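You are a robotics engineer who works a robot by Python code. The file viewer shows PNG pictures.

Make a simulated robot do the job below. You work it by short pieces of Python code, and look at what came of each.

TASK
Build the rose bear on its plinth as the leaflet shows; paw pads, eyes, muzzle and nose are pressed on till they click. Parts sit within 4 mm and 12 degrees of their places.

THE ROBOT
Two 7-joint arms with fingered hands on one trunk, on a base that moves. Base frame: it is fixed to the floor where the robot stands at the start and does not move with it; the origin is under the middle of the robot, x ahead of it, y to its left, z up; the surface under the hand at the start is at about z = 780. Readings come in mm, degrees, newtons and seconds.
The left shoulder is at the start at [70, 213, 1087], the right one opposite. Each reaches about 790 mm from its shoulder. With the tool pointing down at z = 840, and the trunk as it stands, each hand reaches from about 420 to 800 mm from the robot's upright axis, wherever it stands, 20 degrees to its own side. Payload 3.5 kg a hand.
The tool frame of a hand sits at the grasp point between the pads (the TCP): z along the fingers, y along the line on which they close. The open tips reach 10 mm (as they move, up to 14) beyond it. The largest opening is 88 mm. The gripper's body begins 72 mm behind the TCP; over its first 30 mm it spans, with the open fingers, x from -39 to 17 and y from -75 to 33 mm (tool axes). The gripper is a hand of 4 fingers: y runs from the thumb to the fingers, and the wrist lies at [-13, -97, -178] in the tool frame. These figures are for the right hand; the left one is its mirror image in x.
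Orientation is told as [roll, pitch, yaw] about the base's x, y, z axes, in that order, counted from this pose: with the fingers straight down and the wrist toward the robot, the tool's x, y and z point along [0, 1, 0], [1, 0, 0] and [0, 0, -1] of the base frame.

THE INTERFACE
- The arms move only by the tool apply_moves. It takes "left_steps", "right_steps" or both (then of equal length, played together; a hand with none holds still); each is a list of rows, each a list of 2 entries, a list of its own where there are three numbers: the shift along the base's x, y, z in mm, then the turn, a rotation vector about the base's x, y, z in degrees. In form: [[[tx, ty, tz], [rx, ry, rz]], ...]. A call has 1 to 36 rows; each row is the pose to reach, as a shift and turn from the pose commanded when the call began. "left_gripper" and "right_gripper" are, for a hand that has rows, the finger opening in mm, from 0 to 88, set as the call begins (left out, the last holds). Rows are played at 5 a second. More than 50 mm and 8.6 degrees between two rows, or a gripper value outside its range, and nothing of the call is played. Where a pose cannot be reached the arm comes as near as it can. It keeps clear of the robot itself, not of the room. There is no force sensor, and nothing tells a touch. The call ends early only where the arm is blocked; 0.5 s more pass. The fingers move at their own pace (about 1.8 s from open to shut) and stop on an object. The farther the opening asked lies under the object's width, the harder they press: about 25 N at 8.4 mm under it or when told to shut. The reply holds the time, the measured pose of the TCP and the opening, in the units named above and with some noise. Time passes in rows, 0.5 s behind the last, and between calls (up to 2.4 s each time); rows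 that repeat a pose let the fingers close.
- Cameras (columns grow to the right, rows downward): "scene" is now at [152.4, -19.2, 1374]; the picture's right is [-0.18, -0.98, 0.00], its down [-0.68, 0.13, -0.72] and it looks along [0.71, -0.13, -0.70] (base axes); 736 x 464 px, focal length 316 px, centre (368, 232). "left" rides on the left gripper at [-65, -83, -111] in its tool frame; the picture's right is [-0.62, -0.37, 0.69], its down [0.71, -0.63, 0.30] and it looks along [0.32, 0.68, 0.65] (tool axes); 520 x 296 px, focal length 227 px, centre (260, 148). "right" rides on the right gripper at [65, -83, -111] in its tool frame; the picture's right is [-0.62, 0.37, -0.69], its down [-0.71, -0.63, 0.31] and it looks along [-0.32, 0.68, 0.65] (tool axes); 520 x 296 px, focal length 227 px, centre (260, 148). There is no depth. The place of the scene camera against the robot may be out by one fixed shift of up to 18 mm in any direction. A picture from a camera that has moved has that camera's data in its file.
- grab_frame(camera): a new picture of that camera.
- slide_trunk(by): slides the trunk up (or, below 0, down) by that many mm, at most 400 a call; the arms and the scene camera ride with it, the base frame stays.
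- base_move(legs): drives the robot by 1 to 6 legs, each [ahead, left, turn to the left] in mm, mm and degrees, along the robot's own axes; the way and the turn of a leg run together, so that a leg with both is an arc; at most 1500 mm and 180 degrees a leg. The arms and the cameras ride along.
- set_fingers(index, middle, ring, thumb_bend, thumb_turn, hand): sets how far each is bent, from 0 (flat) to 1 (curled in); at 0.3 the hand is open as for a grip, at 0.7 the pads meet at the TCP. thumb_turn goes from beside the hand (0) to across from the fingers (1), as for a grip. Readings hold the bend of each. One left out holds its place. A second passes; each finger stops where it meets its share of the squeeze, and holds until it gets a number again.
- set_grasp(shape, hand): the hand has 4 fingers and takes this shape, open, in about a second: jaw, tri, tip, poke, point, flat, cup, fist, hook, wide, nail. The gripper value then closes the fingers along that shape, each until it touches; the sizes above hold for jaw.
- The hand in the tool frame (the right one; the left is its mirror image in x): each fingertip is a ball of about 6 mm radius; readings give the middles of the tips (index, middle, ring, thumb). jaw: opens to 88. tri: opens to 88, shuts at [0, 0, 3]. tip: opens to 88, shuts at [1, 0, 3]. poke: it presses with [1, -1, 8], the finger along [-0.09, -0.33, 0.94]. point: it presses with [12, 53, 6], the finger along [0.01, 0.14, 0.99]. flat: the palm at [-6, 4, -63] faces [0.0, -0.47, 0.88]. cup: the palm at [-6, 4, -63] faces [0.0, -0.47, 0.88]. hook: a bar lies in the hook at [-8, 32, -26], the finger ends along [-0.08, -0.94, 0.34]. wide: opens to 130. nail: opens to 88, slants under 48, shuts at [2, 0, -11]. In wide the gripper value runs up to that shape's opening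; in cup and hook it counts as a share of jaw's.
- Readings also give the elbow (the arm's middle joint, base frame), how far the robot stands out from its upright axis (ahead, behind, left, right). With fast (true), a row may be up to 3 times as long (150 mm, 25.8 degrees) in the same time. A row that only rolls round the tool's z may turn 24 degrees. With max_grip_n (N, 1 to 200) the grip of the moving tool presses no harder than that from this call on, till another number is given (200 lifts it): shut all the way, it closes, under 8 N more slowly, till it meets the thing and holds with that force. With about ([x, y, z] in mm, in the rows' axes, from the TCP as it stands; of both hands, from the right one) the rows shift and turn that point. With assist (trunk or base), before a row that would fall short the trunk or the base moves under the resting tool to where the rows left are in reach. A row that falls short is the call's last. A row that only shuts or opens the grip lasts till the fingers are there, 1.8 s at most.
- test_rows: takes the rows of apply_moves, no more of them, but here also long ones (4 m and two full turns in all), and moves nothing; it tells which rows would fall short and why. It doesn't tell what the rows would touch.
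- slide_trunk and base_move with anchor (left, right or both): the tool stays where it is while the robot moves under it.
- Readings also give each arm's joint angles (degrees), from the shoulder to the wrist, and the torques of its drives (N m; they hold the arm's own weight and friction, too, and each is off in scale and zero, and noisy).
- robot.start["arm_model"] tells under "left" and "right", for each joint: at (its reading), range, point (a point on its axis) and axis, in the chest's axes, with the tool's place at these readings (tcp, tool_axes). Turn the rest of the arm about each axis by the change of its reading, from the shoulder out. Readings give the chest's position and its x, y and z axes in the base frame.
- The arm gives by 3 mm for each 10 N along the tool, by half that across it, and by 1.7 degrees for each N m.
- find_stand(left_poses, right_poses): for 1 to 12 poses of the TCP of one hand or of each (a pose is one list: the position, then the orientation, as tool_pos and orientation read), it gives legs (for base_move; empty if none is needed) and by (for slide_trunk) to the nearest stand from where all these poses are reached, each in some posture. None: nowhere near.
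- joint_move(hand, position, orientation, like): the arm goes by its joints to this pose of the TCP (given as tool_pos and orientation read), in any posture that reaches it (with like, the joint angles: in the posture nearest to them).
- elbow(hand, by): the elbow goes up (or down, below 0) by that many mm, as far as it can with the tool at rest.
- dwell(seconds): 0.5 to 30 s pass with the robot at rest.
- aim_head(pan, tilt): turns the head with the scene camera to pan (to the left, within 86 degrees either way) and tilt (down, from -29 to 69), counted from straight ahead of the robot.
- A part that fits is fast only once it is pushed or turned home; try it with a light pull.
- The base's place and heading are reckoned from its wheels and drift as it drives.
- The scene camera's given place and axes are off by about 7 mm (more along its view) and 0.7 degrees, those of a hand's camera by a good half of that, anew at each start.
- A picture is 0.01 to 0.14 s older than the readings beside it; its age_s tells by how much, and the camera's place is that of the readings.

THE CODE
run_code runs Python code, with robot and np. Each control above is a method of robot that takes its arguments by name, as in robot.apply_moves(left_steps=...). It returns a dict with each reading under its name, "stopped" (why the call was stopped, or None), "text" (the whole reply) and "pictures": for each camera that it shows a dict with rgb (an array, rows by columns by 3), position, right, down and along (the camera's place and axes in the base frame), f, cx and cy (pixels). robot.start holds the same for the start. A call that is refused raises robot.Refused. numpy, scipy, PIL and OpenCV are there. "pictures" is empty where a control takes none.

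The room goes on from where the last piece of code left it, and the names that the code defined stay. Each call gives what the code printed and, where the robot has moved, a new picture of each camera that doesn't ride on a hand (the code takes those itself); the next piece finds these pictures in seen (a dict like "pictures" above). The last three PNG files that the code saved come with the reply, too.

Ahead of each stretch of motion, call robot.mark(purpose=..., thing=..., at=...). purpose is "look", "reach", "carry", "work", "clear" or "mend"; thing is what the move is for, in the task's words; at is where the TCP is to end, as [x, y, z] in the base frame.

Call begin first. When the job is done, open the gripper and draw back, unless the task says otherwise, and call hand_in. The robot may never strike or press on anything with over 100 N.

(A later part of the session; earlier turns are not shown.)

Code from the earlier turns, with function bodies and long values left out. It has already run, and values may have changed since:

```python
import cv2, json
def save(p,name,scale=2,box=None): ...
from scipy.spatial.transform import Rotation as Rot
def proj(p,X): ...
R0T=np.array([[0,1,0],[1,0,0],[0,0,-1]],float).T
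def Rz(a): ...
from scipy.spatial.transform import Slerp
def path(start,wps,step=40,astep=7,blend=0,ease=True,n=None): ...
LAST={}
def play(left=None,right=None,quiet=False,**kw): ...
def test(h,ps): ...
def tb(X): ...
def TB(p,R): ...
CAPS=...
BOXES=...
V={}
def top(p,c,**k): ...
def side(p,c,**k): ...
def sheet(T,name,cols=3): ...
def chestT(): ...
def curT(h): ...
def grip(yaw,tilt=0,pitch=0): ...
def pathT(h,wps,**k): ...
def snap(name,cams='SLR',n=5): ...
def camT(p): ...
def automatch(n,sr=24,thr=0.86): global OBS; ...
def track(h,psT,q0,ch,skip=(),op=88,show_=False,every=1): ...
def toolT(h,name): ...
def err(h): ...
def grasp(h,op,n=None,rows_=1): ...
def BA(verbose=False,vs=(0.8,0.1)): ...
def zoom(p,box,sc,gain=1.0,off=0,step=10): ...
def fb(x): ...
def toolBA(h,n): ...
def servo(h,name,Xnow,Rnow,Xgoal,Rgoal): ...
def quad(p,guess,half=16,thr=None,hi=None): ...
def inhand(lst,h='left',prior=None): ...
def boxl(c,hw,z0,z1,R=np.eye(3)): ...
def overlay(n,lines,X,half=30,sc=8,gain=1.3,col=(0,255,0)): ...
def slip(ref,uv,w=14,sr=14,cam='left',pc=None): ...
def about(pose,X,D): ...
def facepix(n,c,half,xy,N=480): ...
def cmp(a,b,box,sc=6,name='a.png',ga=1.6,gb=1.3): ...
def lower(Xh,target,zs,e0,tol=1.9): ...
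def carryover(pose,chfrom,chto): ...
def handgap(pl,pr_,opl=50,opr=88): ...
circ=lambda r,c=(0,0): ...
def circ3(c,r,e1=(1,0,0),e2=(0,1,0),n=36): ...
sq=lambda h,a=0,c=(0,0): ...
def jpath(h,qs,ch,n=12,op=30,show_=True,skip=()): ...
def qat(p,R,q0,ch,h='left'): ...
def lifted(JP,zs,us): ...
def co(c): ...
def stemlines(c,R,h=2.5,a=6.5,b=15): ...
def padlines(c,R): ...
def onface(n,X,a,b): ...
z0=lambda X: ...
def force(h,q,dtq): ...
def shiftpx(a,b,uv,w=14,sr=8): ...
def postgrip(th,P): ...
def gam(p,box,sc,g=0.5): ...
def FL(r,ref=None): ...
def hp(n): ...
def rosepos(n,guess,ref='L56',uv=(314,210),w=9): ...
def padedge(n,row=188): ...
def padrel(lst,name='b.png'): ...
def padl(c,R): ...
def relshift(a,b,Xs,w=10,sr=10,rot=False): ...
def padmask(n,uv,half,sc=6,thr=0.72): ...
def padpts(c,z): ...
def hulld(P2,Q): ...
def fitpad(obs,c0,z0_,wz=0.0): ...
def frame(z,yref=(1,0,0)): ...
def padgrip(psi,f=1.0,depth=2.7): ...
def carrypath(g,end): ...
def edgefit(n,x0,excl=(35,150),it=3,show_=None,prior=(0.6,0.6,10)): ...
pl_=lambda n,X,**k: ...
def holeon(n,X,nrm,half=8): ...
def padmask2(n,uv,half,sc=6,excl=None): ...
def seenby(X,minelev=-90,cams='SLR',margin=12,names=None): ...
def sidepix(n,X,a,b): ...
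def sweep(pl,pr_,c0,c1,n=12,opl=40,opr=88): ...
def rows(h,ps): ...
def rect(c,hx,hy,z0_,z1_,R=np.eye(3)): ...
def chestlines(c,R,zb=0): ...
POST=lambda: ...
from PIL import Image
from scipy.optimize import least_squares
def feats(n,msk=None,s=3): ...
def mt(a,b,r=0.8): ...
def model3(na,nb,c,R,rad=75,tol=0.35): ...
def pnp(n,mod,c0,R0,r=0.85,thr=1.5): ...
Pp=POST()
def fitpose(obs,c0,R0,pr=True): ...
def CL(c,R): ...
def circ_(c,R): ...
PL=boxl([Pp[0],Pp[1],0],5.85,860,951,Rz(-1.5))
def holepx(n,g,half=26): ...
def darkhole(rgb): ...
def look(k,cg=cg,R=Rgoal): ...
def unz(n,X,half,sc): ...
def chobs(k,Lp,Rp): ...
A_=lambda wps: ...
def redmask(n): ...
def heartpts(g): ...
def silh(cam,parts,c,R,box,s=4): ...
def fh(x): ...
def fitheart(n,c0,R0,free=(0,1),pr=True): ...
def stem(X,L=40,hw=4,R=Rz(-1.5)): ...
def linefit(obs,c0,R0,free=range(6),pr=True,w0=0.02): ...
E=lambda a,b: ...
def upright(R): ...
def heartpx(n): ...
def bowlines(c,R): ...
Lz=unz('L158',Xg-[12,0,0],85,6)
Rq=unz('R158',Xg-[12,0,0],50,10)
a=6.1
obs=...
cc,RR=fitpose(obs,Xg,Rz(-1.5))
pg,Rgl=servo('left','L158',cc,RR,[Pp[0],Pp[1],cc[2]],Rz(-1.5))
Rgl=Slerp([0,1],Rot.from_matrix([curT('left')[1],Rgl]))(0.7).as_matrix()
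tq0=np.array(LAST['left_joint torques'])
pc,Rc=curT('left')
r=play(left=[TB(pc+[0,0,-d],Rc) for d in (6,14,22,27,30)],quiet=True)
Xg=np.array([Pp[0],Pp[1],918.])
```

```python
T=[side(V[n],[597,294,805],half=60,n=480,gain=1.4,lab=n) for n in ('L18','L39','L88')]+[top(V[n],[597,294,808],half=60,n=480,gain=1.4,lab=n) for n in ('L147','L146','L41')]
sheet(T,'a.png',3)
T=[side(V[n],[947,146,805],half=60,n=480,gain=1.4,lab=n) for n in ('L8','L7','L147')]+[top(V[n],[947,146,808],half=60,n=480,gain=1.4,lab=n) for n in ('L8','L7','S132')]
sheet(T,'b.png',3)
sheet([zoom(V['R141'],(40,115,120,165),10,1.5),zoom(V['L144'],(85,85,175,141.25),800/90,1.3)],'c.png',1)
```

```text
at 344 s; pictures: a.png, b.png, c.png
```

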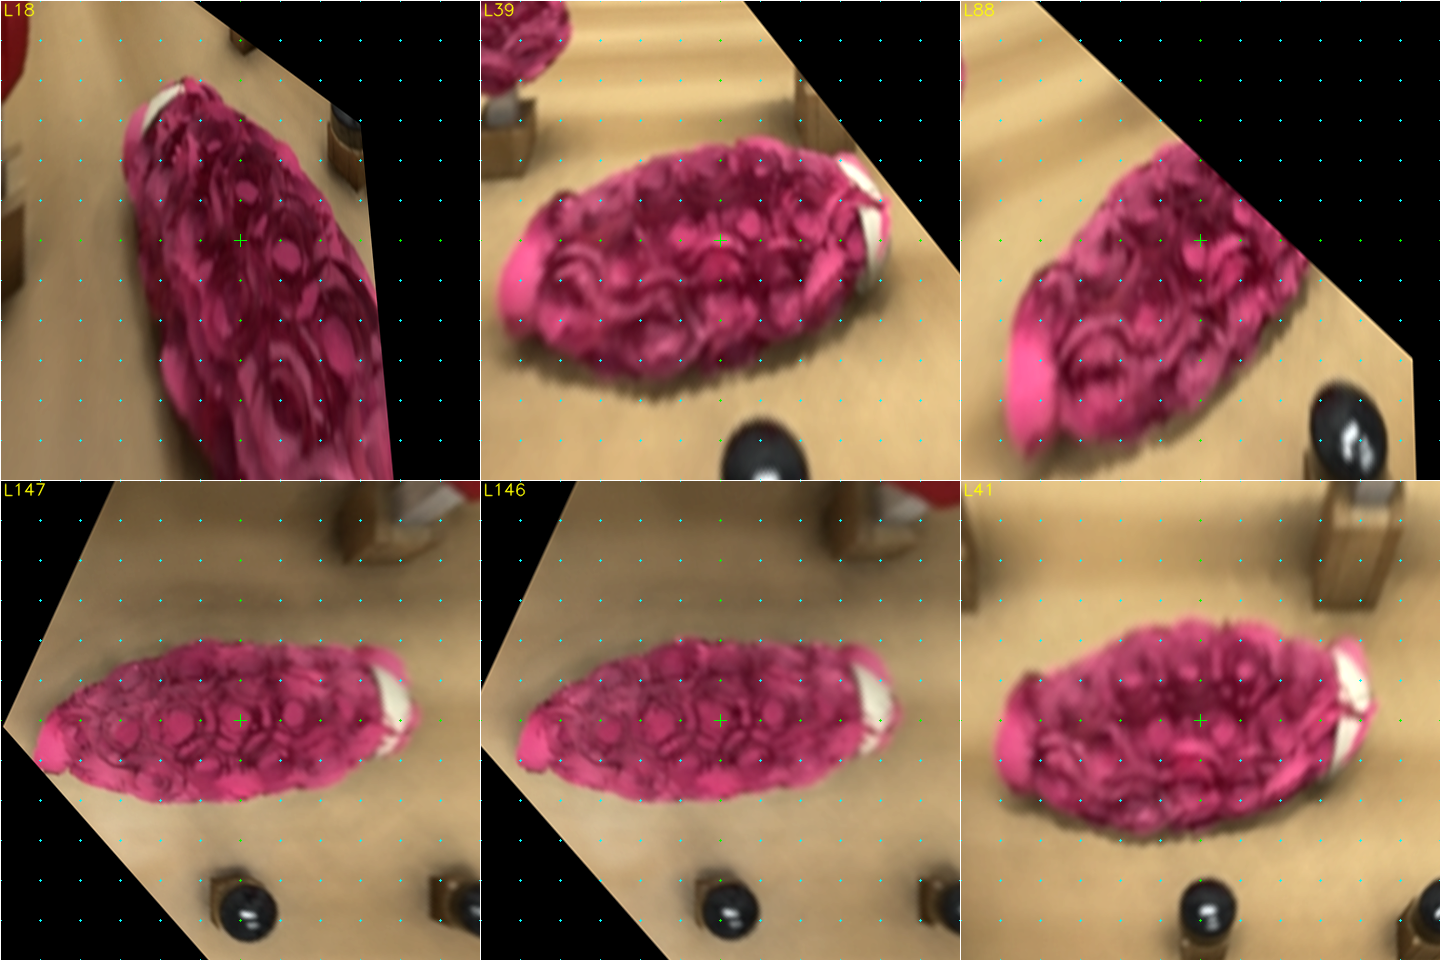

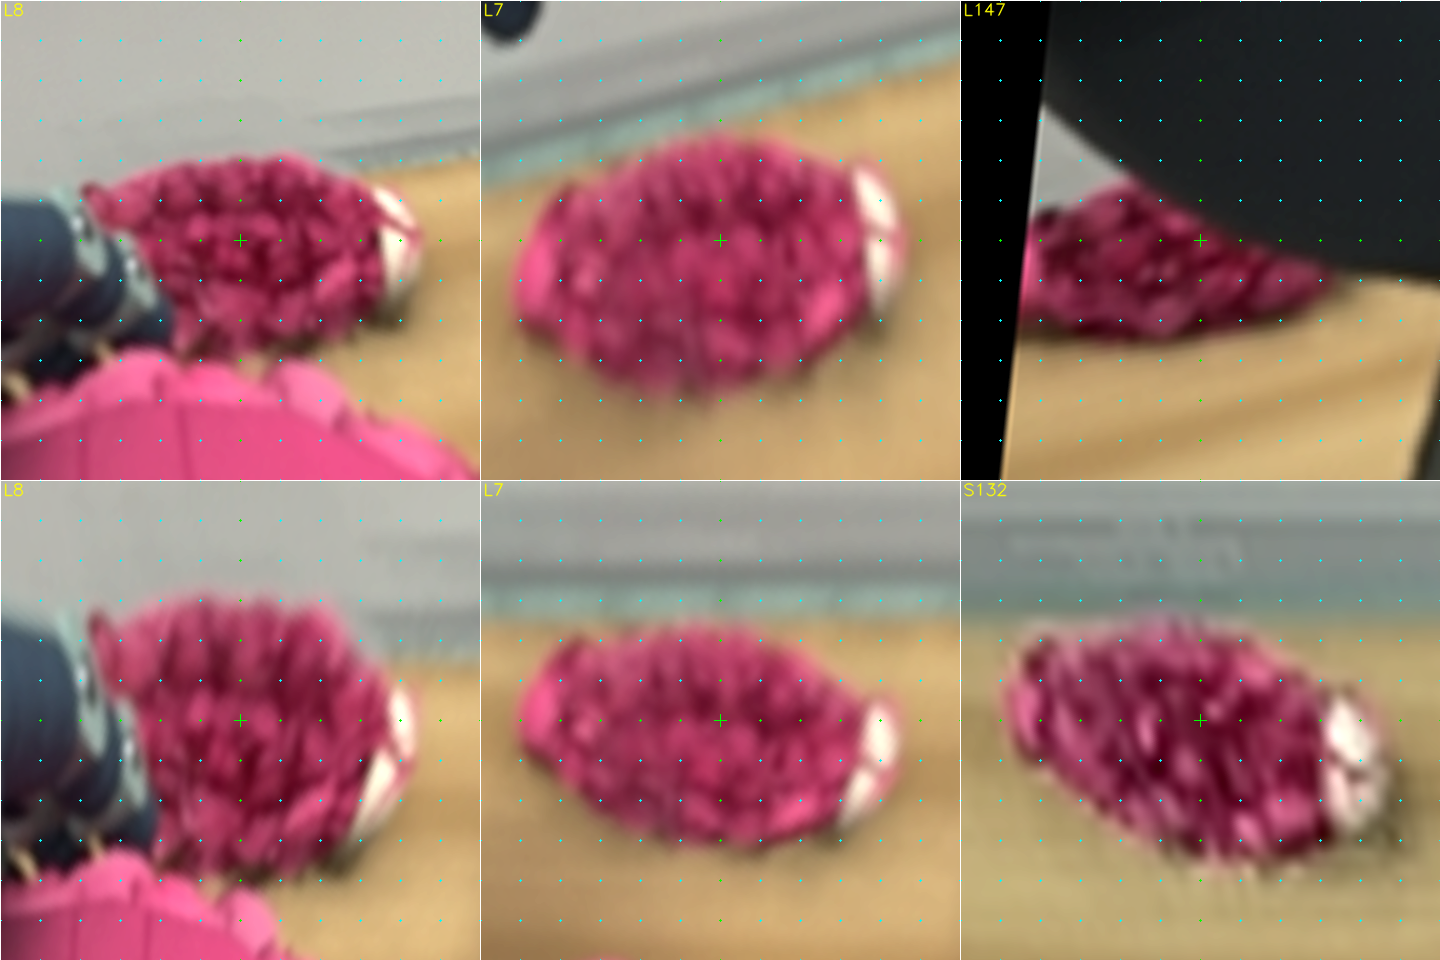

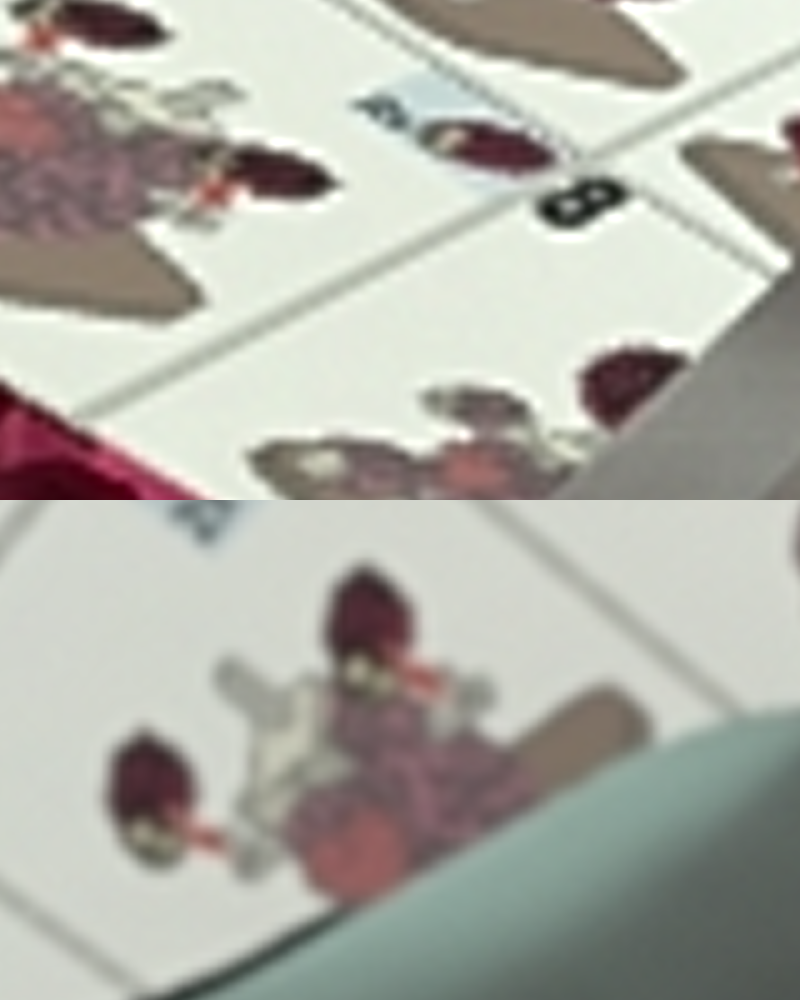

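```python
CAPS.pop('bow');CAPS['collar']=([600,-372,912],[660,-372,915],22);CAPS['bowtie']=([600,-395,911],[600,-349,911],12)
pc,Rc=curT('left')
Ra=grip(-6,0,11);Ga=np.array([946.5,148,808.])
pre=[TB(pc,Rc),TB(pc+[0,0,2],Rc)]
wps=[(pc+[0,2,60],Rc),([700,-250,990],grip(-72)),([880,80,920],grip(-20,0,9)),(Ga+[-4,0,50],Ra)]
pT=path((pc+[0,0,2],Rc),A_(wps),step=42,astep=7,blend=0.6);ps=[TB(*x) for x in pT]
t=test('left',pre+ps+[TB(Ga,Ra)]);print(t[:200],len(pre+ps))
print(track('left',pT+[(Ga,Ra)],LAST['left_joint angles'],chestT(),skip=('armB',),op=52,show_=True,every=1)[1])
```

```text
every row is in reach
left fingertips at the last pose, as now bent (base frame): [[974.0, 26.0, 808.0], [977.0, 39.0, 809.0], [946.0, 61.0, 861.0], [929.0, 43.0, 799.0]] 20
0 [ 651. -374.  943.] [127.   7.   8.  94. -20.  -8. -46.] 0.0 [('collar', 10), ('post', 13)] [('post', 141)] 176
1 [ 656. -362.  972.] [131.  15.  15.  98.  -9. -11. -50.] 0.0 [('post', 15), ('collar', 29)] [('post', 173)] 184
2 [ 668. -330.  982.] [133.  25.  21. 104.   3.  -9. -54.] 0.0 [('post', 21), ('collar', 37)] [('post', 199)] 206
3 [ 683. -292.  986.] [135.  36.  27. 109.  15.  -5. -57.] 0.0 [('post', 52), ('collar', 58)] [('post', 224)] 227
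4 [ 699. -255.  988.] [135.  48.  33. 112.  27.  -1. -60.] 0.0 [('collar', 89), ('post', 91)] [('leaflet', 230)] 244
5 [ 717. -219.  983.] [132.  59.  40. 114.  36.   3. -64.] 0.1 [('brk', 114), ('leaflet', 119)] [('leaflet', 221)] 256
6 [ 736. -183.  976.] [128.  69.  47. 115.  43.   7. -67.] 0.0 [('leaflet', 98), ('brk', 137)] [('leaflet', 210)] 265
7 [ 756. -148.  968.] [122.  78.  55. 115.  47.  11. -71.] 0.0 [('leaflet', 76), ('tray', 146)] [('leaflet', 201)] 269
8 [ 775. -113.  961.] [114.  85.  64. 115.  49.  13. -74.] 0.0 [('leaflet', 55), ('head', 136)] [('leaflet', 196)] 269
9 [794. -77. 953.] [104.  90.  74. 113.  48.  15. -76.] 0.0 [('leaflet', 35), ('head', 125)] [('leaflet', 195)] 268
10 [814. -42. 946.] [ 93.  94.  82. 111.  45.  15. -77.] 0.0 [('leaflet', 36), ('head', 122)] [('head', 191)] 266
11 [833.  -6. 938.] [ 89.  97.  84. 108.  41.  15. -78.] 0.0 [('leaflet', 50), ('wall', 112)] [('head', 188)] 264
12 [852.  29. 931.] [ 85.  99.  85. 104.  36.  14. -78.] 0.0 [('leaflet', 84), ('wall', 94)] [('head', 188)] 262
13 [872.  64. 922.] [ 84. 100.  83.  99.  32.  14. -78.] 0.0 [('wall', 76), ('leaflet', 121)] [('head', 191)] 261
14 [893.  93. 906.] [ 82.  99.  80.  93.  27.  13. -77.] 0.0 [('wall', 56), ('table', 106)] [('wall', 179)] 262
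15 [916. 119. 884.] [ 80.  96.  76.  85.  21.  13. -74.] 0.0 [('wall', 35), ('table', 84)] [('wall', 162)] 264
16 [934. 139. 866.] [ 78.  92.  73.  78.  17.  11. -71.] 0.0 [('wall', 18), ('table', 65)] [('wall', 148)] 266
17 [942. 148. 858.] [ 87.  90.  61.  75.  15.  11. -69.] 0.0 [('wall', 11), ('table', 57)] [('wall', 142)] 267
18 [946. 148. 808.] [ 87.  81.  44.  66.   2.   8. -58.] 0.0 [('table', 7), ('wall', 7)] [('table', 130)] 269
[ -0.  29.   7. 130. 176.]
at 344 s; pictures: scene
```

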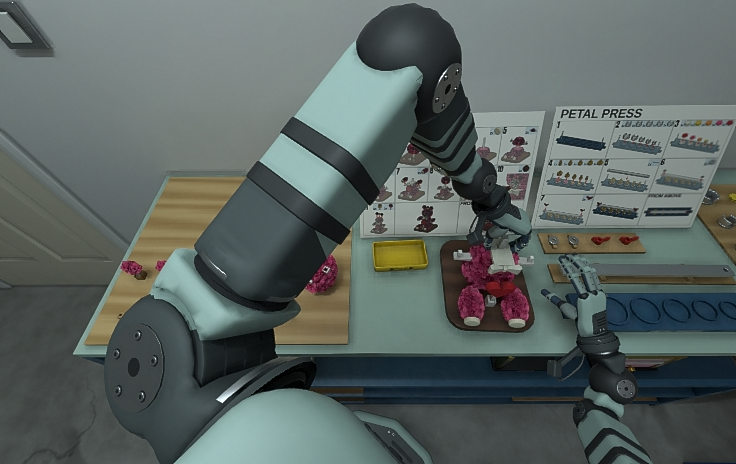

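```python
print(BOXES['wall'])
wps=[(pc+[0,0,62],Rc),([695,-250,992],grip(-72)),([860,70,925],grip(-20,0,9)),(Ga+[-14,0,48],Ra)]
pT=path((pc+[0,0,2],Rc),A_(wps),step=42,astep=7,blend=0.5);ps=[TB(*x) for x in pT]
print([p.round().tolist() for p,R in pT[:3]])
t=test('left',pre+ps);assert t.startswith('every')
robot.mark(purpose='clear',thing='bow collar',at=tb(pc+[0,0,62]).round().tolist())
r=play(left=pre+ps[:2],left_gripper=54,quiet=True)
robot.mark(purpose='reach',thing='arm',at=tb(Ga).round().tolist())
r=play(left=ps[2:])
snap('161','SLR',5);print(r['left_opening'])
save(V['L161'],'a.png',3)
Image.fromarray(zoom(V['S161'],(420,210,580,340),6,1.3)).save('b.png')
Xg=np.array([Pp[0],Pp[1],918.])
Image.fromarray(overlay('R161',bowlines(Xg,Rz(-1.5))+PL,Xg-[22,0,0],half=60,sc=8,gain=1.5)).save('c.png')
```

```text
([1005, -1600, 0], [1100, 900, 2500])
[[651.0, -375.0, 943.0], [654.0, -366.0, 975.0], [666.0, -333.0, 985.0]]
left pos [942.3  36.1 855.9] rpy [-0.1, -11.0, -12.2] err [ 0.02 -2.22 -0.1 ] [-0.1   0.02  0.42] open 54.1 
  q [125.2, 57.8, -29.1, 78.2, -18.6, 14.2, -23.8] elb [646.1, 65.5, 1250.1] tq [7.36, -8.97, 0.39, -3.39, -0.36, 0.51, 0.11]
  t 350.6 chest [162.9, -93.2, 1188.1] base [160.2, -89.3, -48.4]
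54.1
at 351 s; pictures: scene, a.png, b.png, c.png
```

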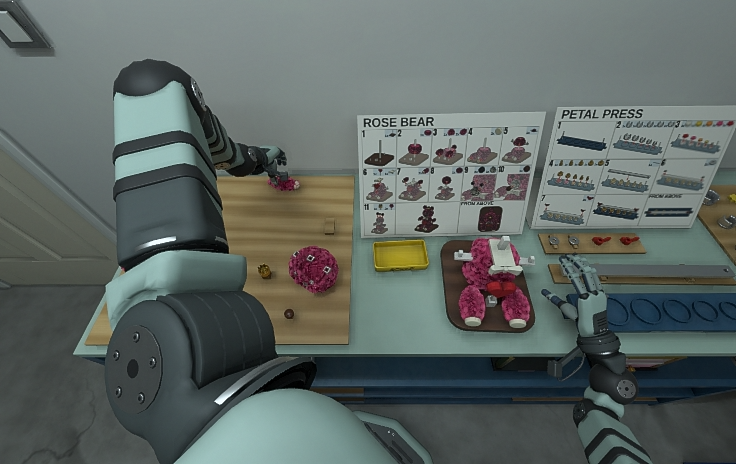

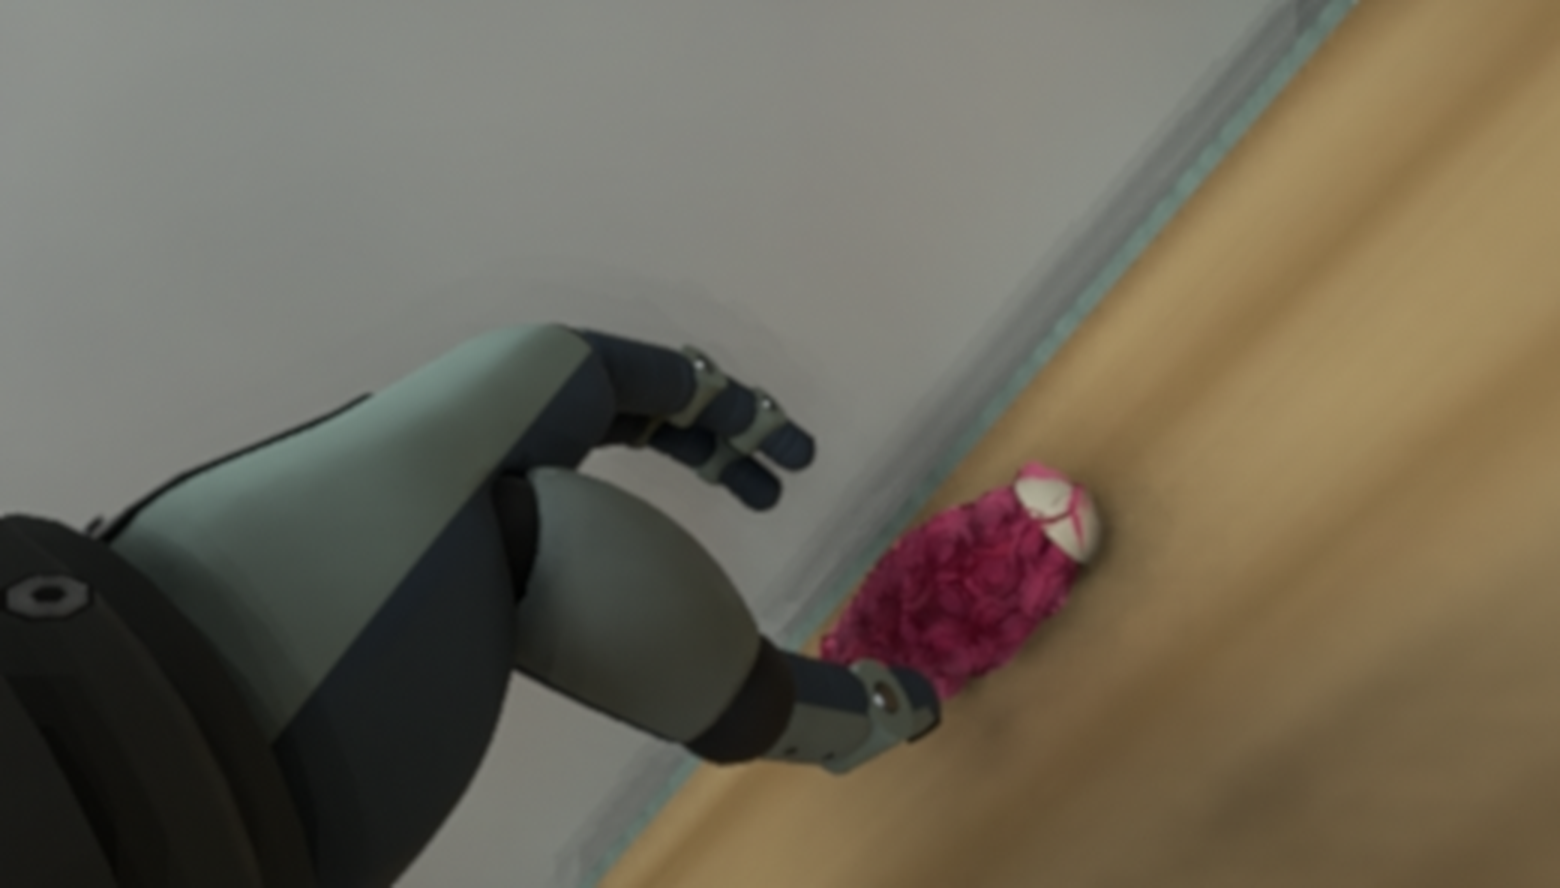

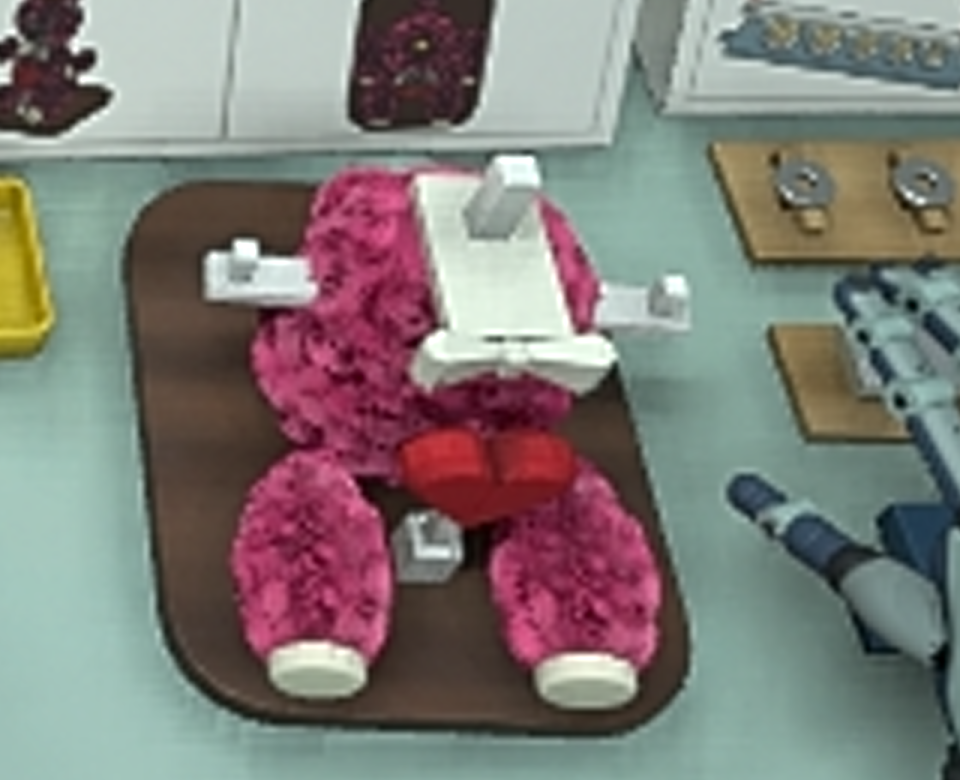

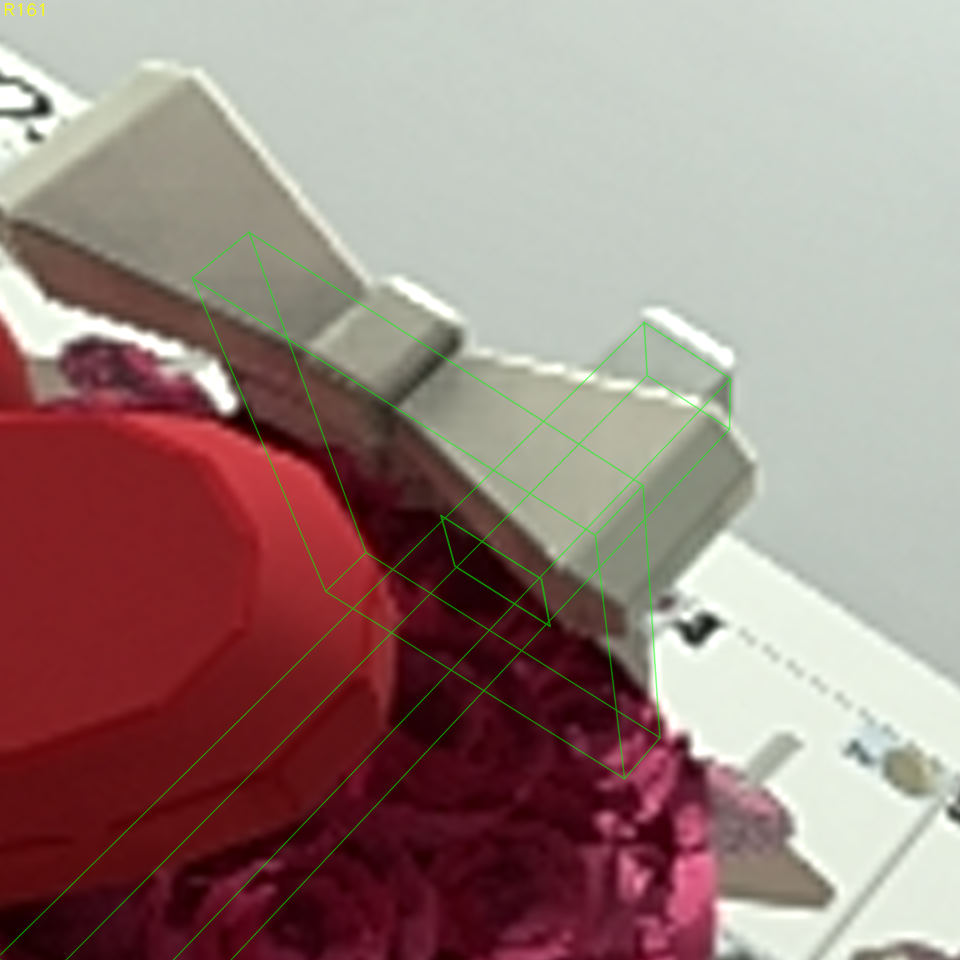

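```python
def pinkmask(n,b,s=4):
    f=zoom(V[n],b,s).astype(np.float32)+1;bg=f[...,2]/f[...,1];rg=f[...,0]/f[...,1]
    m=np.clip((bg-0.72)/0.25,0,1)*(rg>1.01);m=np.maximum(m,np.clip((bg-0.72)/0.1,0,1)*(rg>1.01)*(f[...,1]>135))
    w=1-cv2.dilate(((rg<=1.03)&(f[...,1]<135)).astype(np.uint8),np.ones((9,9)));return m,w.astype(np.float32)
_u,_v=np.meshgrid(np.linspace(0,2*np.pi,24,endpoint=False),np.linspace(0,np.pi,17));SPH=np.c_[np.cos(_v).ravel(),(np.sin(_v)*np.cos(_u)).ravel(),(np.sin(_v)*np.sin(_u)).ravel()]
def boxfor(n,X,r):
    cam=camT(V[n]);u,v=proj(cam,X).astype(int);w=int(r*cam['f']/((np.array(X)-cam['position'])@cam['along'])*1.25)+3;H_,W_=V[n]['rgb'].shape[:2]
    return np.array([max(u-w,0),max(v-w,0),min(u+w,W_),min(v+w,H_)])
def fitell(views,x0,free,name='a.png',flat=None):
    """x: u,v,z,yaw,a,b,c"""
    x0=np.array(x0,float);B={n:boxfor(n,x0[:3],x0[4]+6) for n in views};M={n:pinkmask(n,B[n]) for n in views};free=list(free)
    def full(y): x=x0.copy();x[free]=y;return x
    def sil(n,x):
        P=SPH*x[4:7]
        if flat: P[:,2]=np.maximum(P[:,2],flat-x[2])
        return silh(camT(V[n]),[P],x[:3],Rz(x[3]),B[n])
    f=lambda y:np.concatenate([((sil(n,full(y))-M[n][0])*M[n][1])[::3,::3].ravel() for n in views])
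    s=least_squares(f,x0[free],jac=lambda y:np.array([(f(y+d)-f(y-d))/0.8 for d in np.eye(len(free))*0.4]).T,loss='soft_l1',f_scale=0.2,max_nfev=20);x=full(s.x);T=[]
    for n in views:
        t=zoom(V[n],B[n],4,1.4).copy();cs,_=cv2.findContours((sil(n,x)>0.5).astype(np.uint8),cv2.RETR_EXTERNAL,cv2.CHAIN_APPROX_NONE);cv2.drawContours(t,cs,-1,(0,255,0),1);T.append(cv2.resize(t,(400,400)))
    sheet(T,name,3);print(x);return x
xD=fitell(['L18','L39','L147','L146','L41','L88'],[597,296,806,-86,46,19.5,19],range(7),'a.png',flat=789.5)
xB=fitell(['L161','L7','L8','S132'],[947,148,xD[2],-96,*xD[4:]],(0,1,3),'b.png',flat=789.5)
xB1=fitell(['L161'],xB,(0,1,3),'c.png',flat=789.5)
print(toolT('left','L161')[0],curT('left')[0])
```

```text
[597.03 296.43 803.73 -83.24  48.99  21.01  20.57]
[943.5  149.95 803.73 -97.96  48.99  21.01  20.57]
[942.53 150.14 803.73 -97.93  48.99  21.01  20.57]
[931.93 147.49 855.39] [932.5 148.  856. ]
at 351 s; pictures: a.png, b.png, c.png
```

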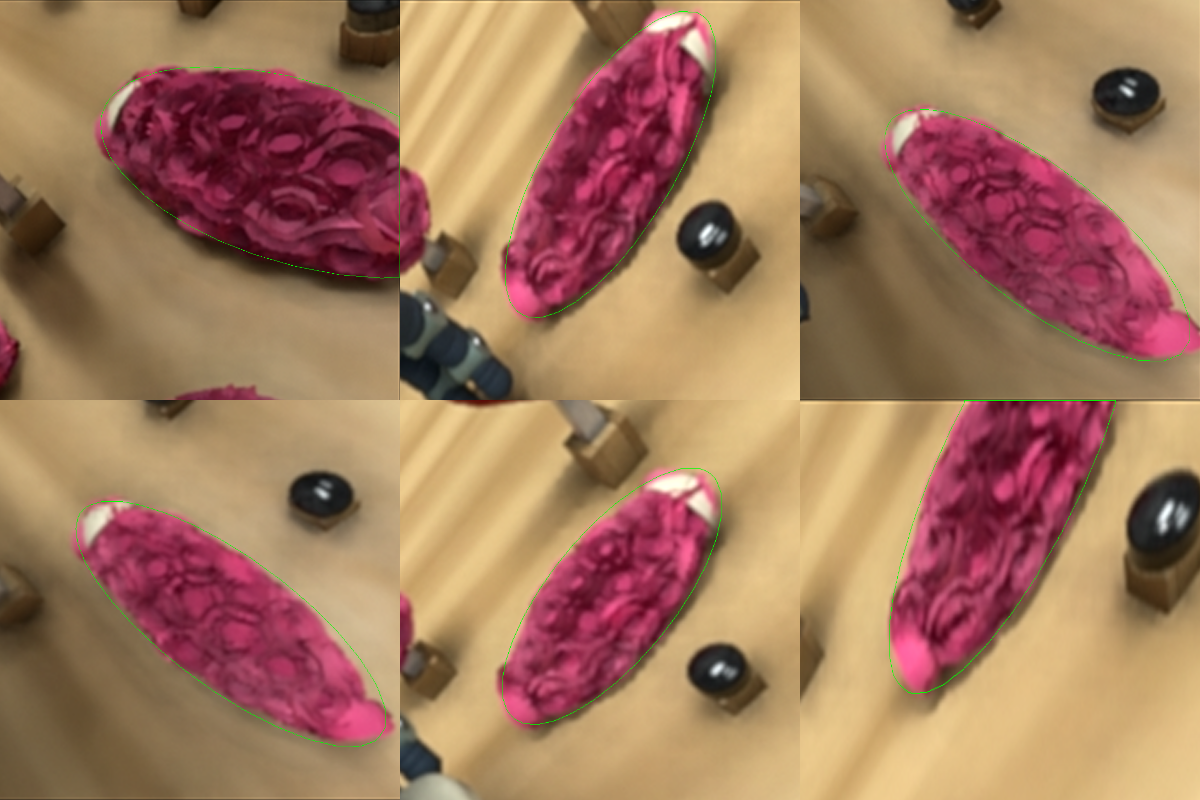

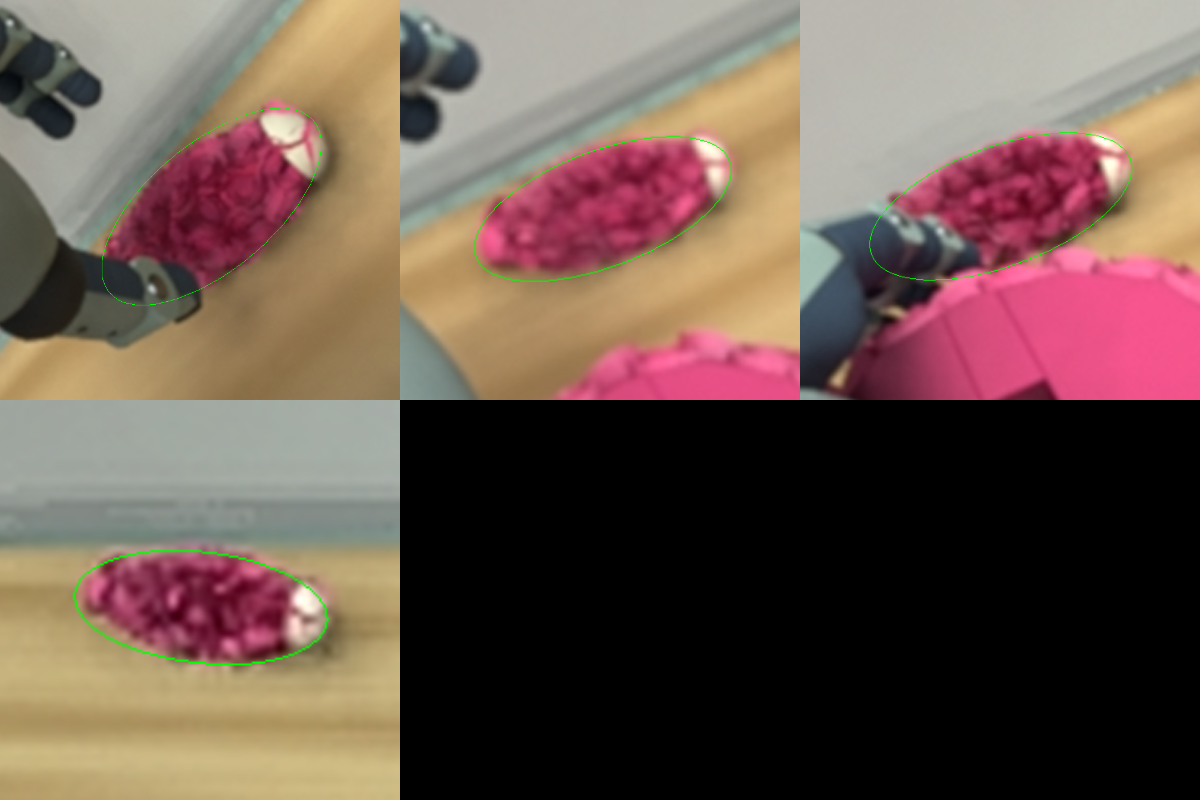

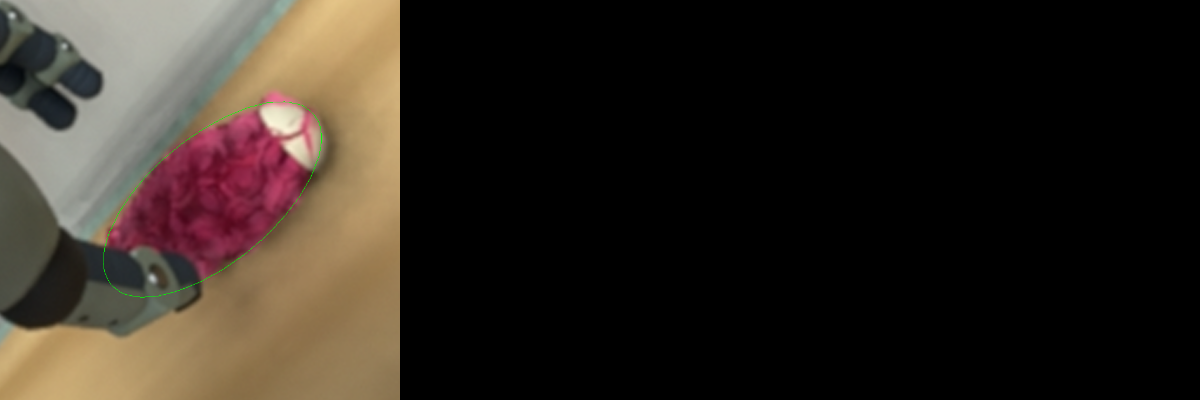

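```python
Ra=grip(-8,0,11);Ga=np.array([944.3,150.2,808.2])
ps=pathT('left',[(Ga+[-2,0,24],Ra),(Ga,Ra)],step=16,blend=0.5);t=test('left',ps);assert t.startswith('every')
robot.mark(purpose='reach',thing='arm',at=tb(Ga).round().tolist())
r=play(left=ps)
snap('162','SL',5)
xB2=fitell(['L162'],xB1,(0,1,3),'c.png',flat=789.5)
p,R=toolT('left','L162');print(p,R.T@(xB2[:3]-p),r['left_fingertips'])
Image.fromarray(zoom(V['L162'],(200,100,380,270),5,1.3)).save('a.png')
```

```text
left pos [954.2  38.8 806.9] rpy [-0.1, -11.0, -14.5] err [-0.05 -0.34 -1.3 ] [-0.1   0.02  0.12] open 54.1 
  q [105.5, 61.0, -14.5, 65.9, -21.7, 12.5, -23.7] elb [655.2, 65.5, 1200.9] tq [8.18, -3.32, -0.01, -3.81, -0.49, 0.42, 0.12]
  t 352.0 chest [163.1, -93.2, 1188.1] base [160.3, -89.3, -48.4]
[942.49 149.28 803.73 -97.43  48.99  21.01  20.57]
[943.63 149.01 806.32] [ 0.11 -1.64  2.32] [[-7.2, 33.2, 3.1], [7.8, 32.4, 3.4], [21.2, -5.7, -47.7], [0.3, -33.7, 3.5]]
at 352 s; pictures: scene, c.png, a.png
```

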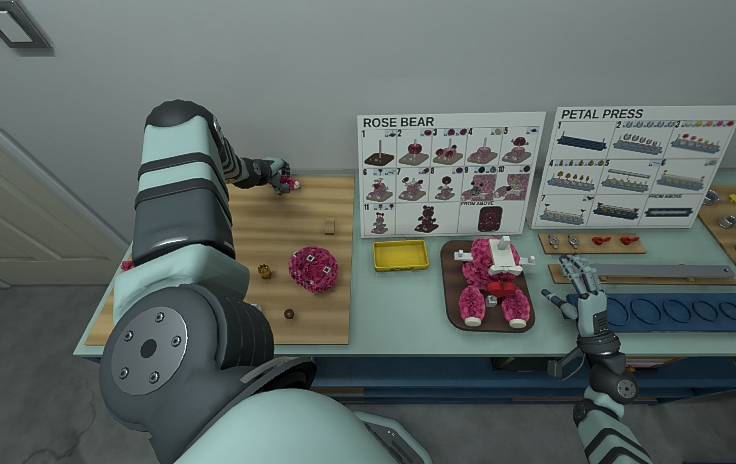

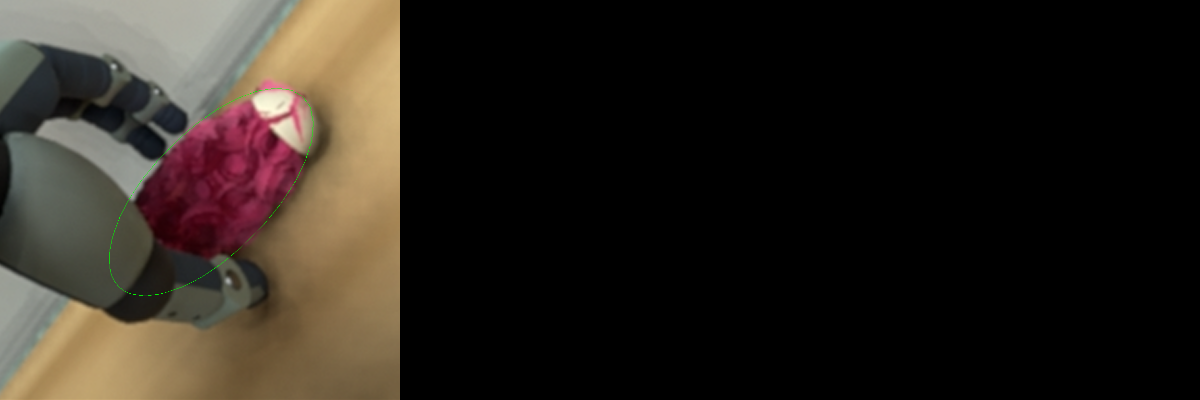

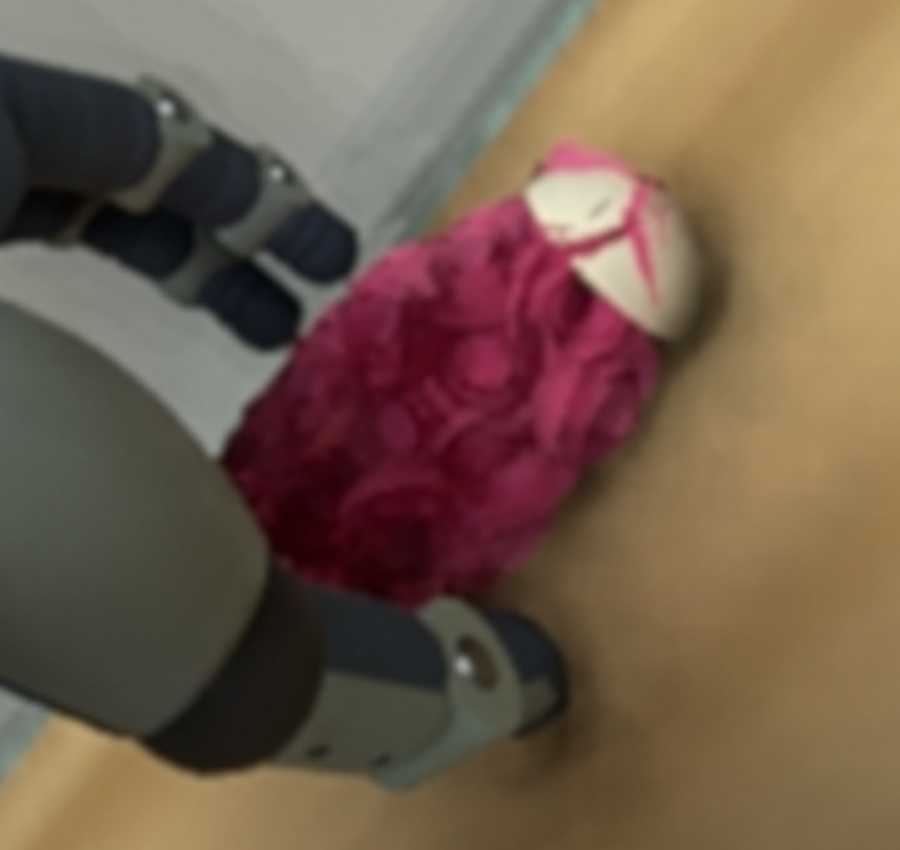

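```python
r=grasp('left',0,12)
snap('163','L',5)
for uv in ((322,143),(296,174),(280,200),(322,180)): print(uv,shiftpx('L162','L163',uv,9,10))
Image.fromarray(zoom(V['L163'],(200,100,380,270),5,1.3)).save('a.png')
```

```text
open 32.3 tips [[-7.4, 22.0, 2.5], [7.4, 21.3, 2.6], [21.0, -6.2, -49.7], [0.0, -25.3, 3.2]] bend [0.56, 0.56, 0.98, 0.55, 1.0] t 353.7
(322, 143) (array([ 0.81, -0.94], dtype=float32), 0.98)
(296, 174) (array([ 0.99, -0.08], dtype=float32), 0.92)
(280, 200) (array([ 2.08, -0.69], dtype=float32), 0.6)
(322, 180) (array([ 1.34, -0.66], dtype=float32), 0.87)
at 354 s; pictures: scene, a.png
```

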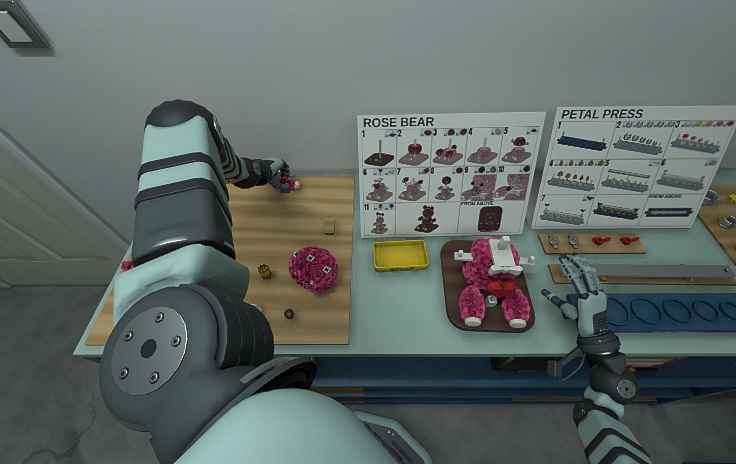

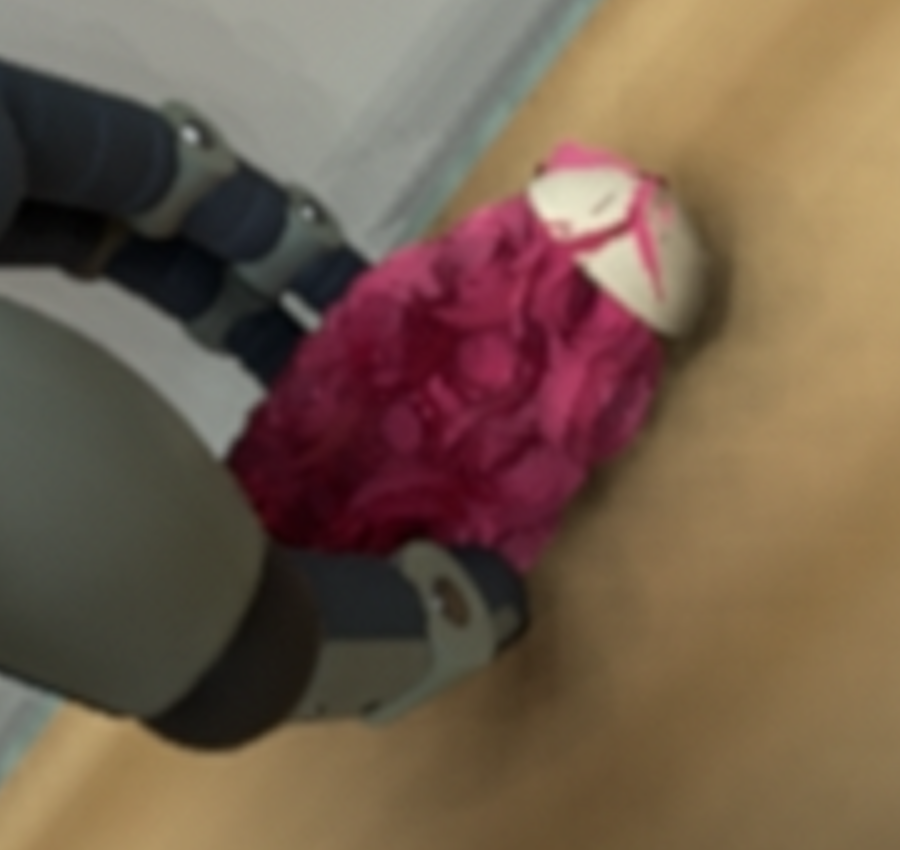

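```python
CAPS.pop('armB')
p,R=toolT('left','L162');cA=R.T@(xB2[:3]-p);RA=R.T@Rz(xB2[3])   # arm in the tool frame
PegL=np.array([*(Pp[:2]+(Rz(-1.5)@[0,75.3,0])[:2]),892.]);PegR=np.array([*(Pp[:2]+(Rz(-1.5)@[0,-75.3,0])[:2]),892.])
Rarm=Rz(178.5);Rgl=Rarm@RA.T;pg=np.array([PegL[0],PegL[1],968])-Rgl@cA
print(pg,Rot.from_matrix(Rgl@R0T.T).as_euler('ZYX',degrees=True))
robot.mark(purpose='carry',thing='arm',at=tb(pg-[0,0,78]).round().tolist())
wps=[(Ga+[-8,0,40],Ra),([830,50,925],grip(-30,0,11)),([690,-190,980],grip(-80,0,11)),(pg,Rgl)]
pT=path(curT('left'),A_(wps),step=40,astep=6.5,blend=0.7);ps=[TB(*x) for x in pT]
t=test('left',ps);print(t[:30],len(ps));assert t.startswith('every')
print(track('left',pT[1:],LAST['left_joint angles'],chestT(),op=36)[1])
r=play(left=ps);print(r['left_fingertips'])
snap('164','SLR',6)
automatch('R164');automatch('S164');BA()
for uv in ((322,143),(296,174),(280,200),(322,180)): print(uv,shiftpx('L162','L164',uv,9,10))
save(V['L164'],'a.png',3)
Image.fromarray(gam(V['R164'],(60,0,170,100),9,0.6)).save('b.png')
```

```text
[ 652.94 -297.75  970.6 ] [-91.97 -11.14  -0.18]
every row is in reach
left fin 18
[ -0.  22.  30. 158. 201.]
left pos [ 612.5 -372.4  969.2] rpy [-0.2, -11.4, -98.2] err [-0.55 -0.28 -1.4 ] [-0.26  0.06  0.41] open 32.2 
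  q [134.8, 11.6, -10.1, 112.0, -42.0, 2.5, -57.7] elb [563.1, -128.3, 1369.4] tq [12.53, -1.05, 0.09, -2.32, -0.98, 0.19, 0.05]
  t 358.6 chest [161.4, -95.0, 1188.4] base [160.3, -89.3, -48.4]
[[-8.5, 21.7, 3.1], [8.8, 21.0, 3.6], [20.7, -3.2, -54.5], [0.1, -22.9, 1.8]]
R164 48 46 shift px [-0.2   0.09]
S164 127 120 shift px [ 0.35 -0.01]
(322, 143) (array([ 0.35, -0.66], dtype=float32), 0.91)
(296, 174) (array([ 0.63, -0.41], dtype=float32), 0.83)
(280, 200) (array([ 1.45, -0.38], dtype=float32), 0.66)
(322, 180) (array([-0.12, -0.38], dtype=float32), 0.66)
at 359 s; pictures: scene, a.png, b.png
```

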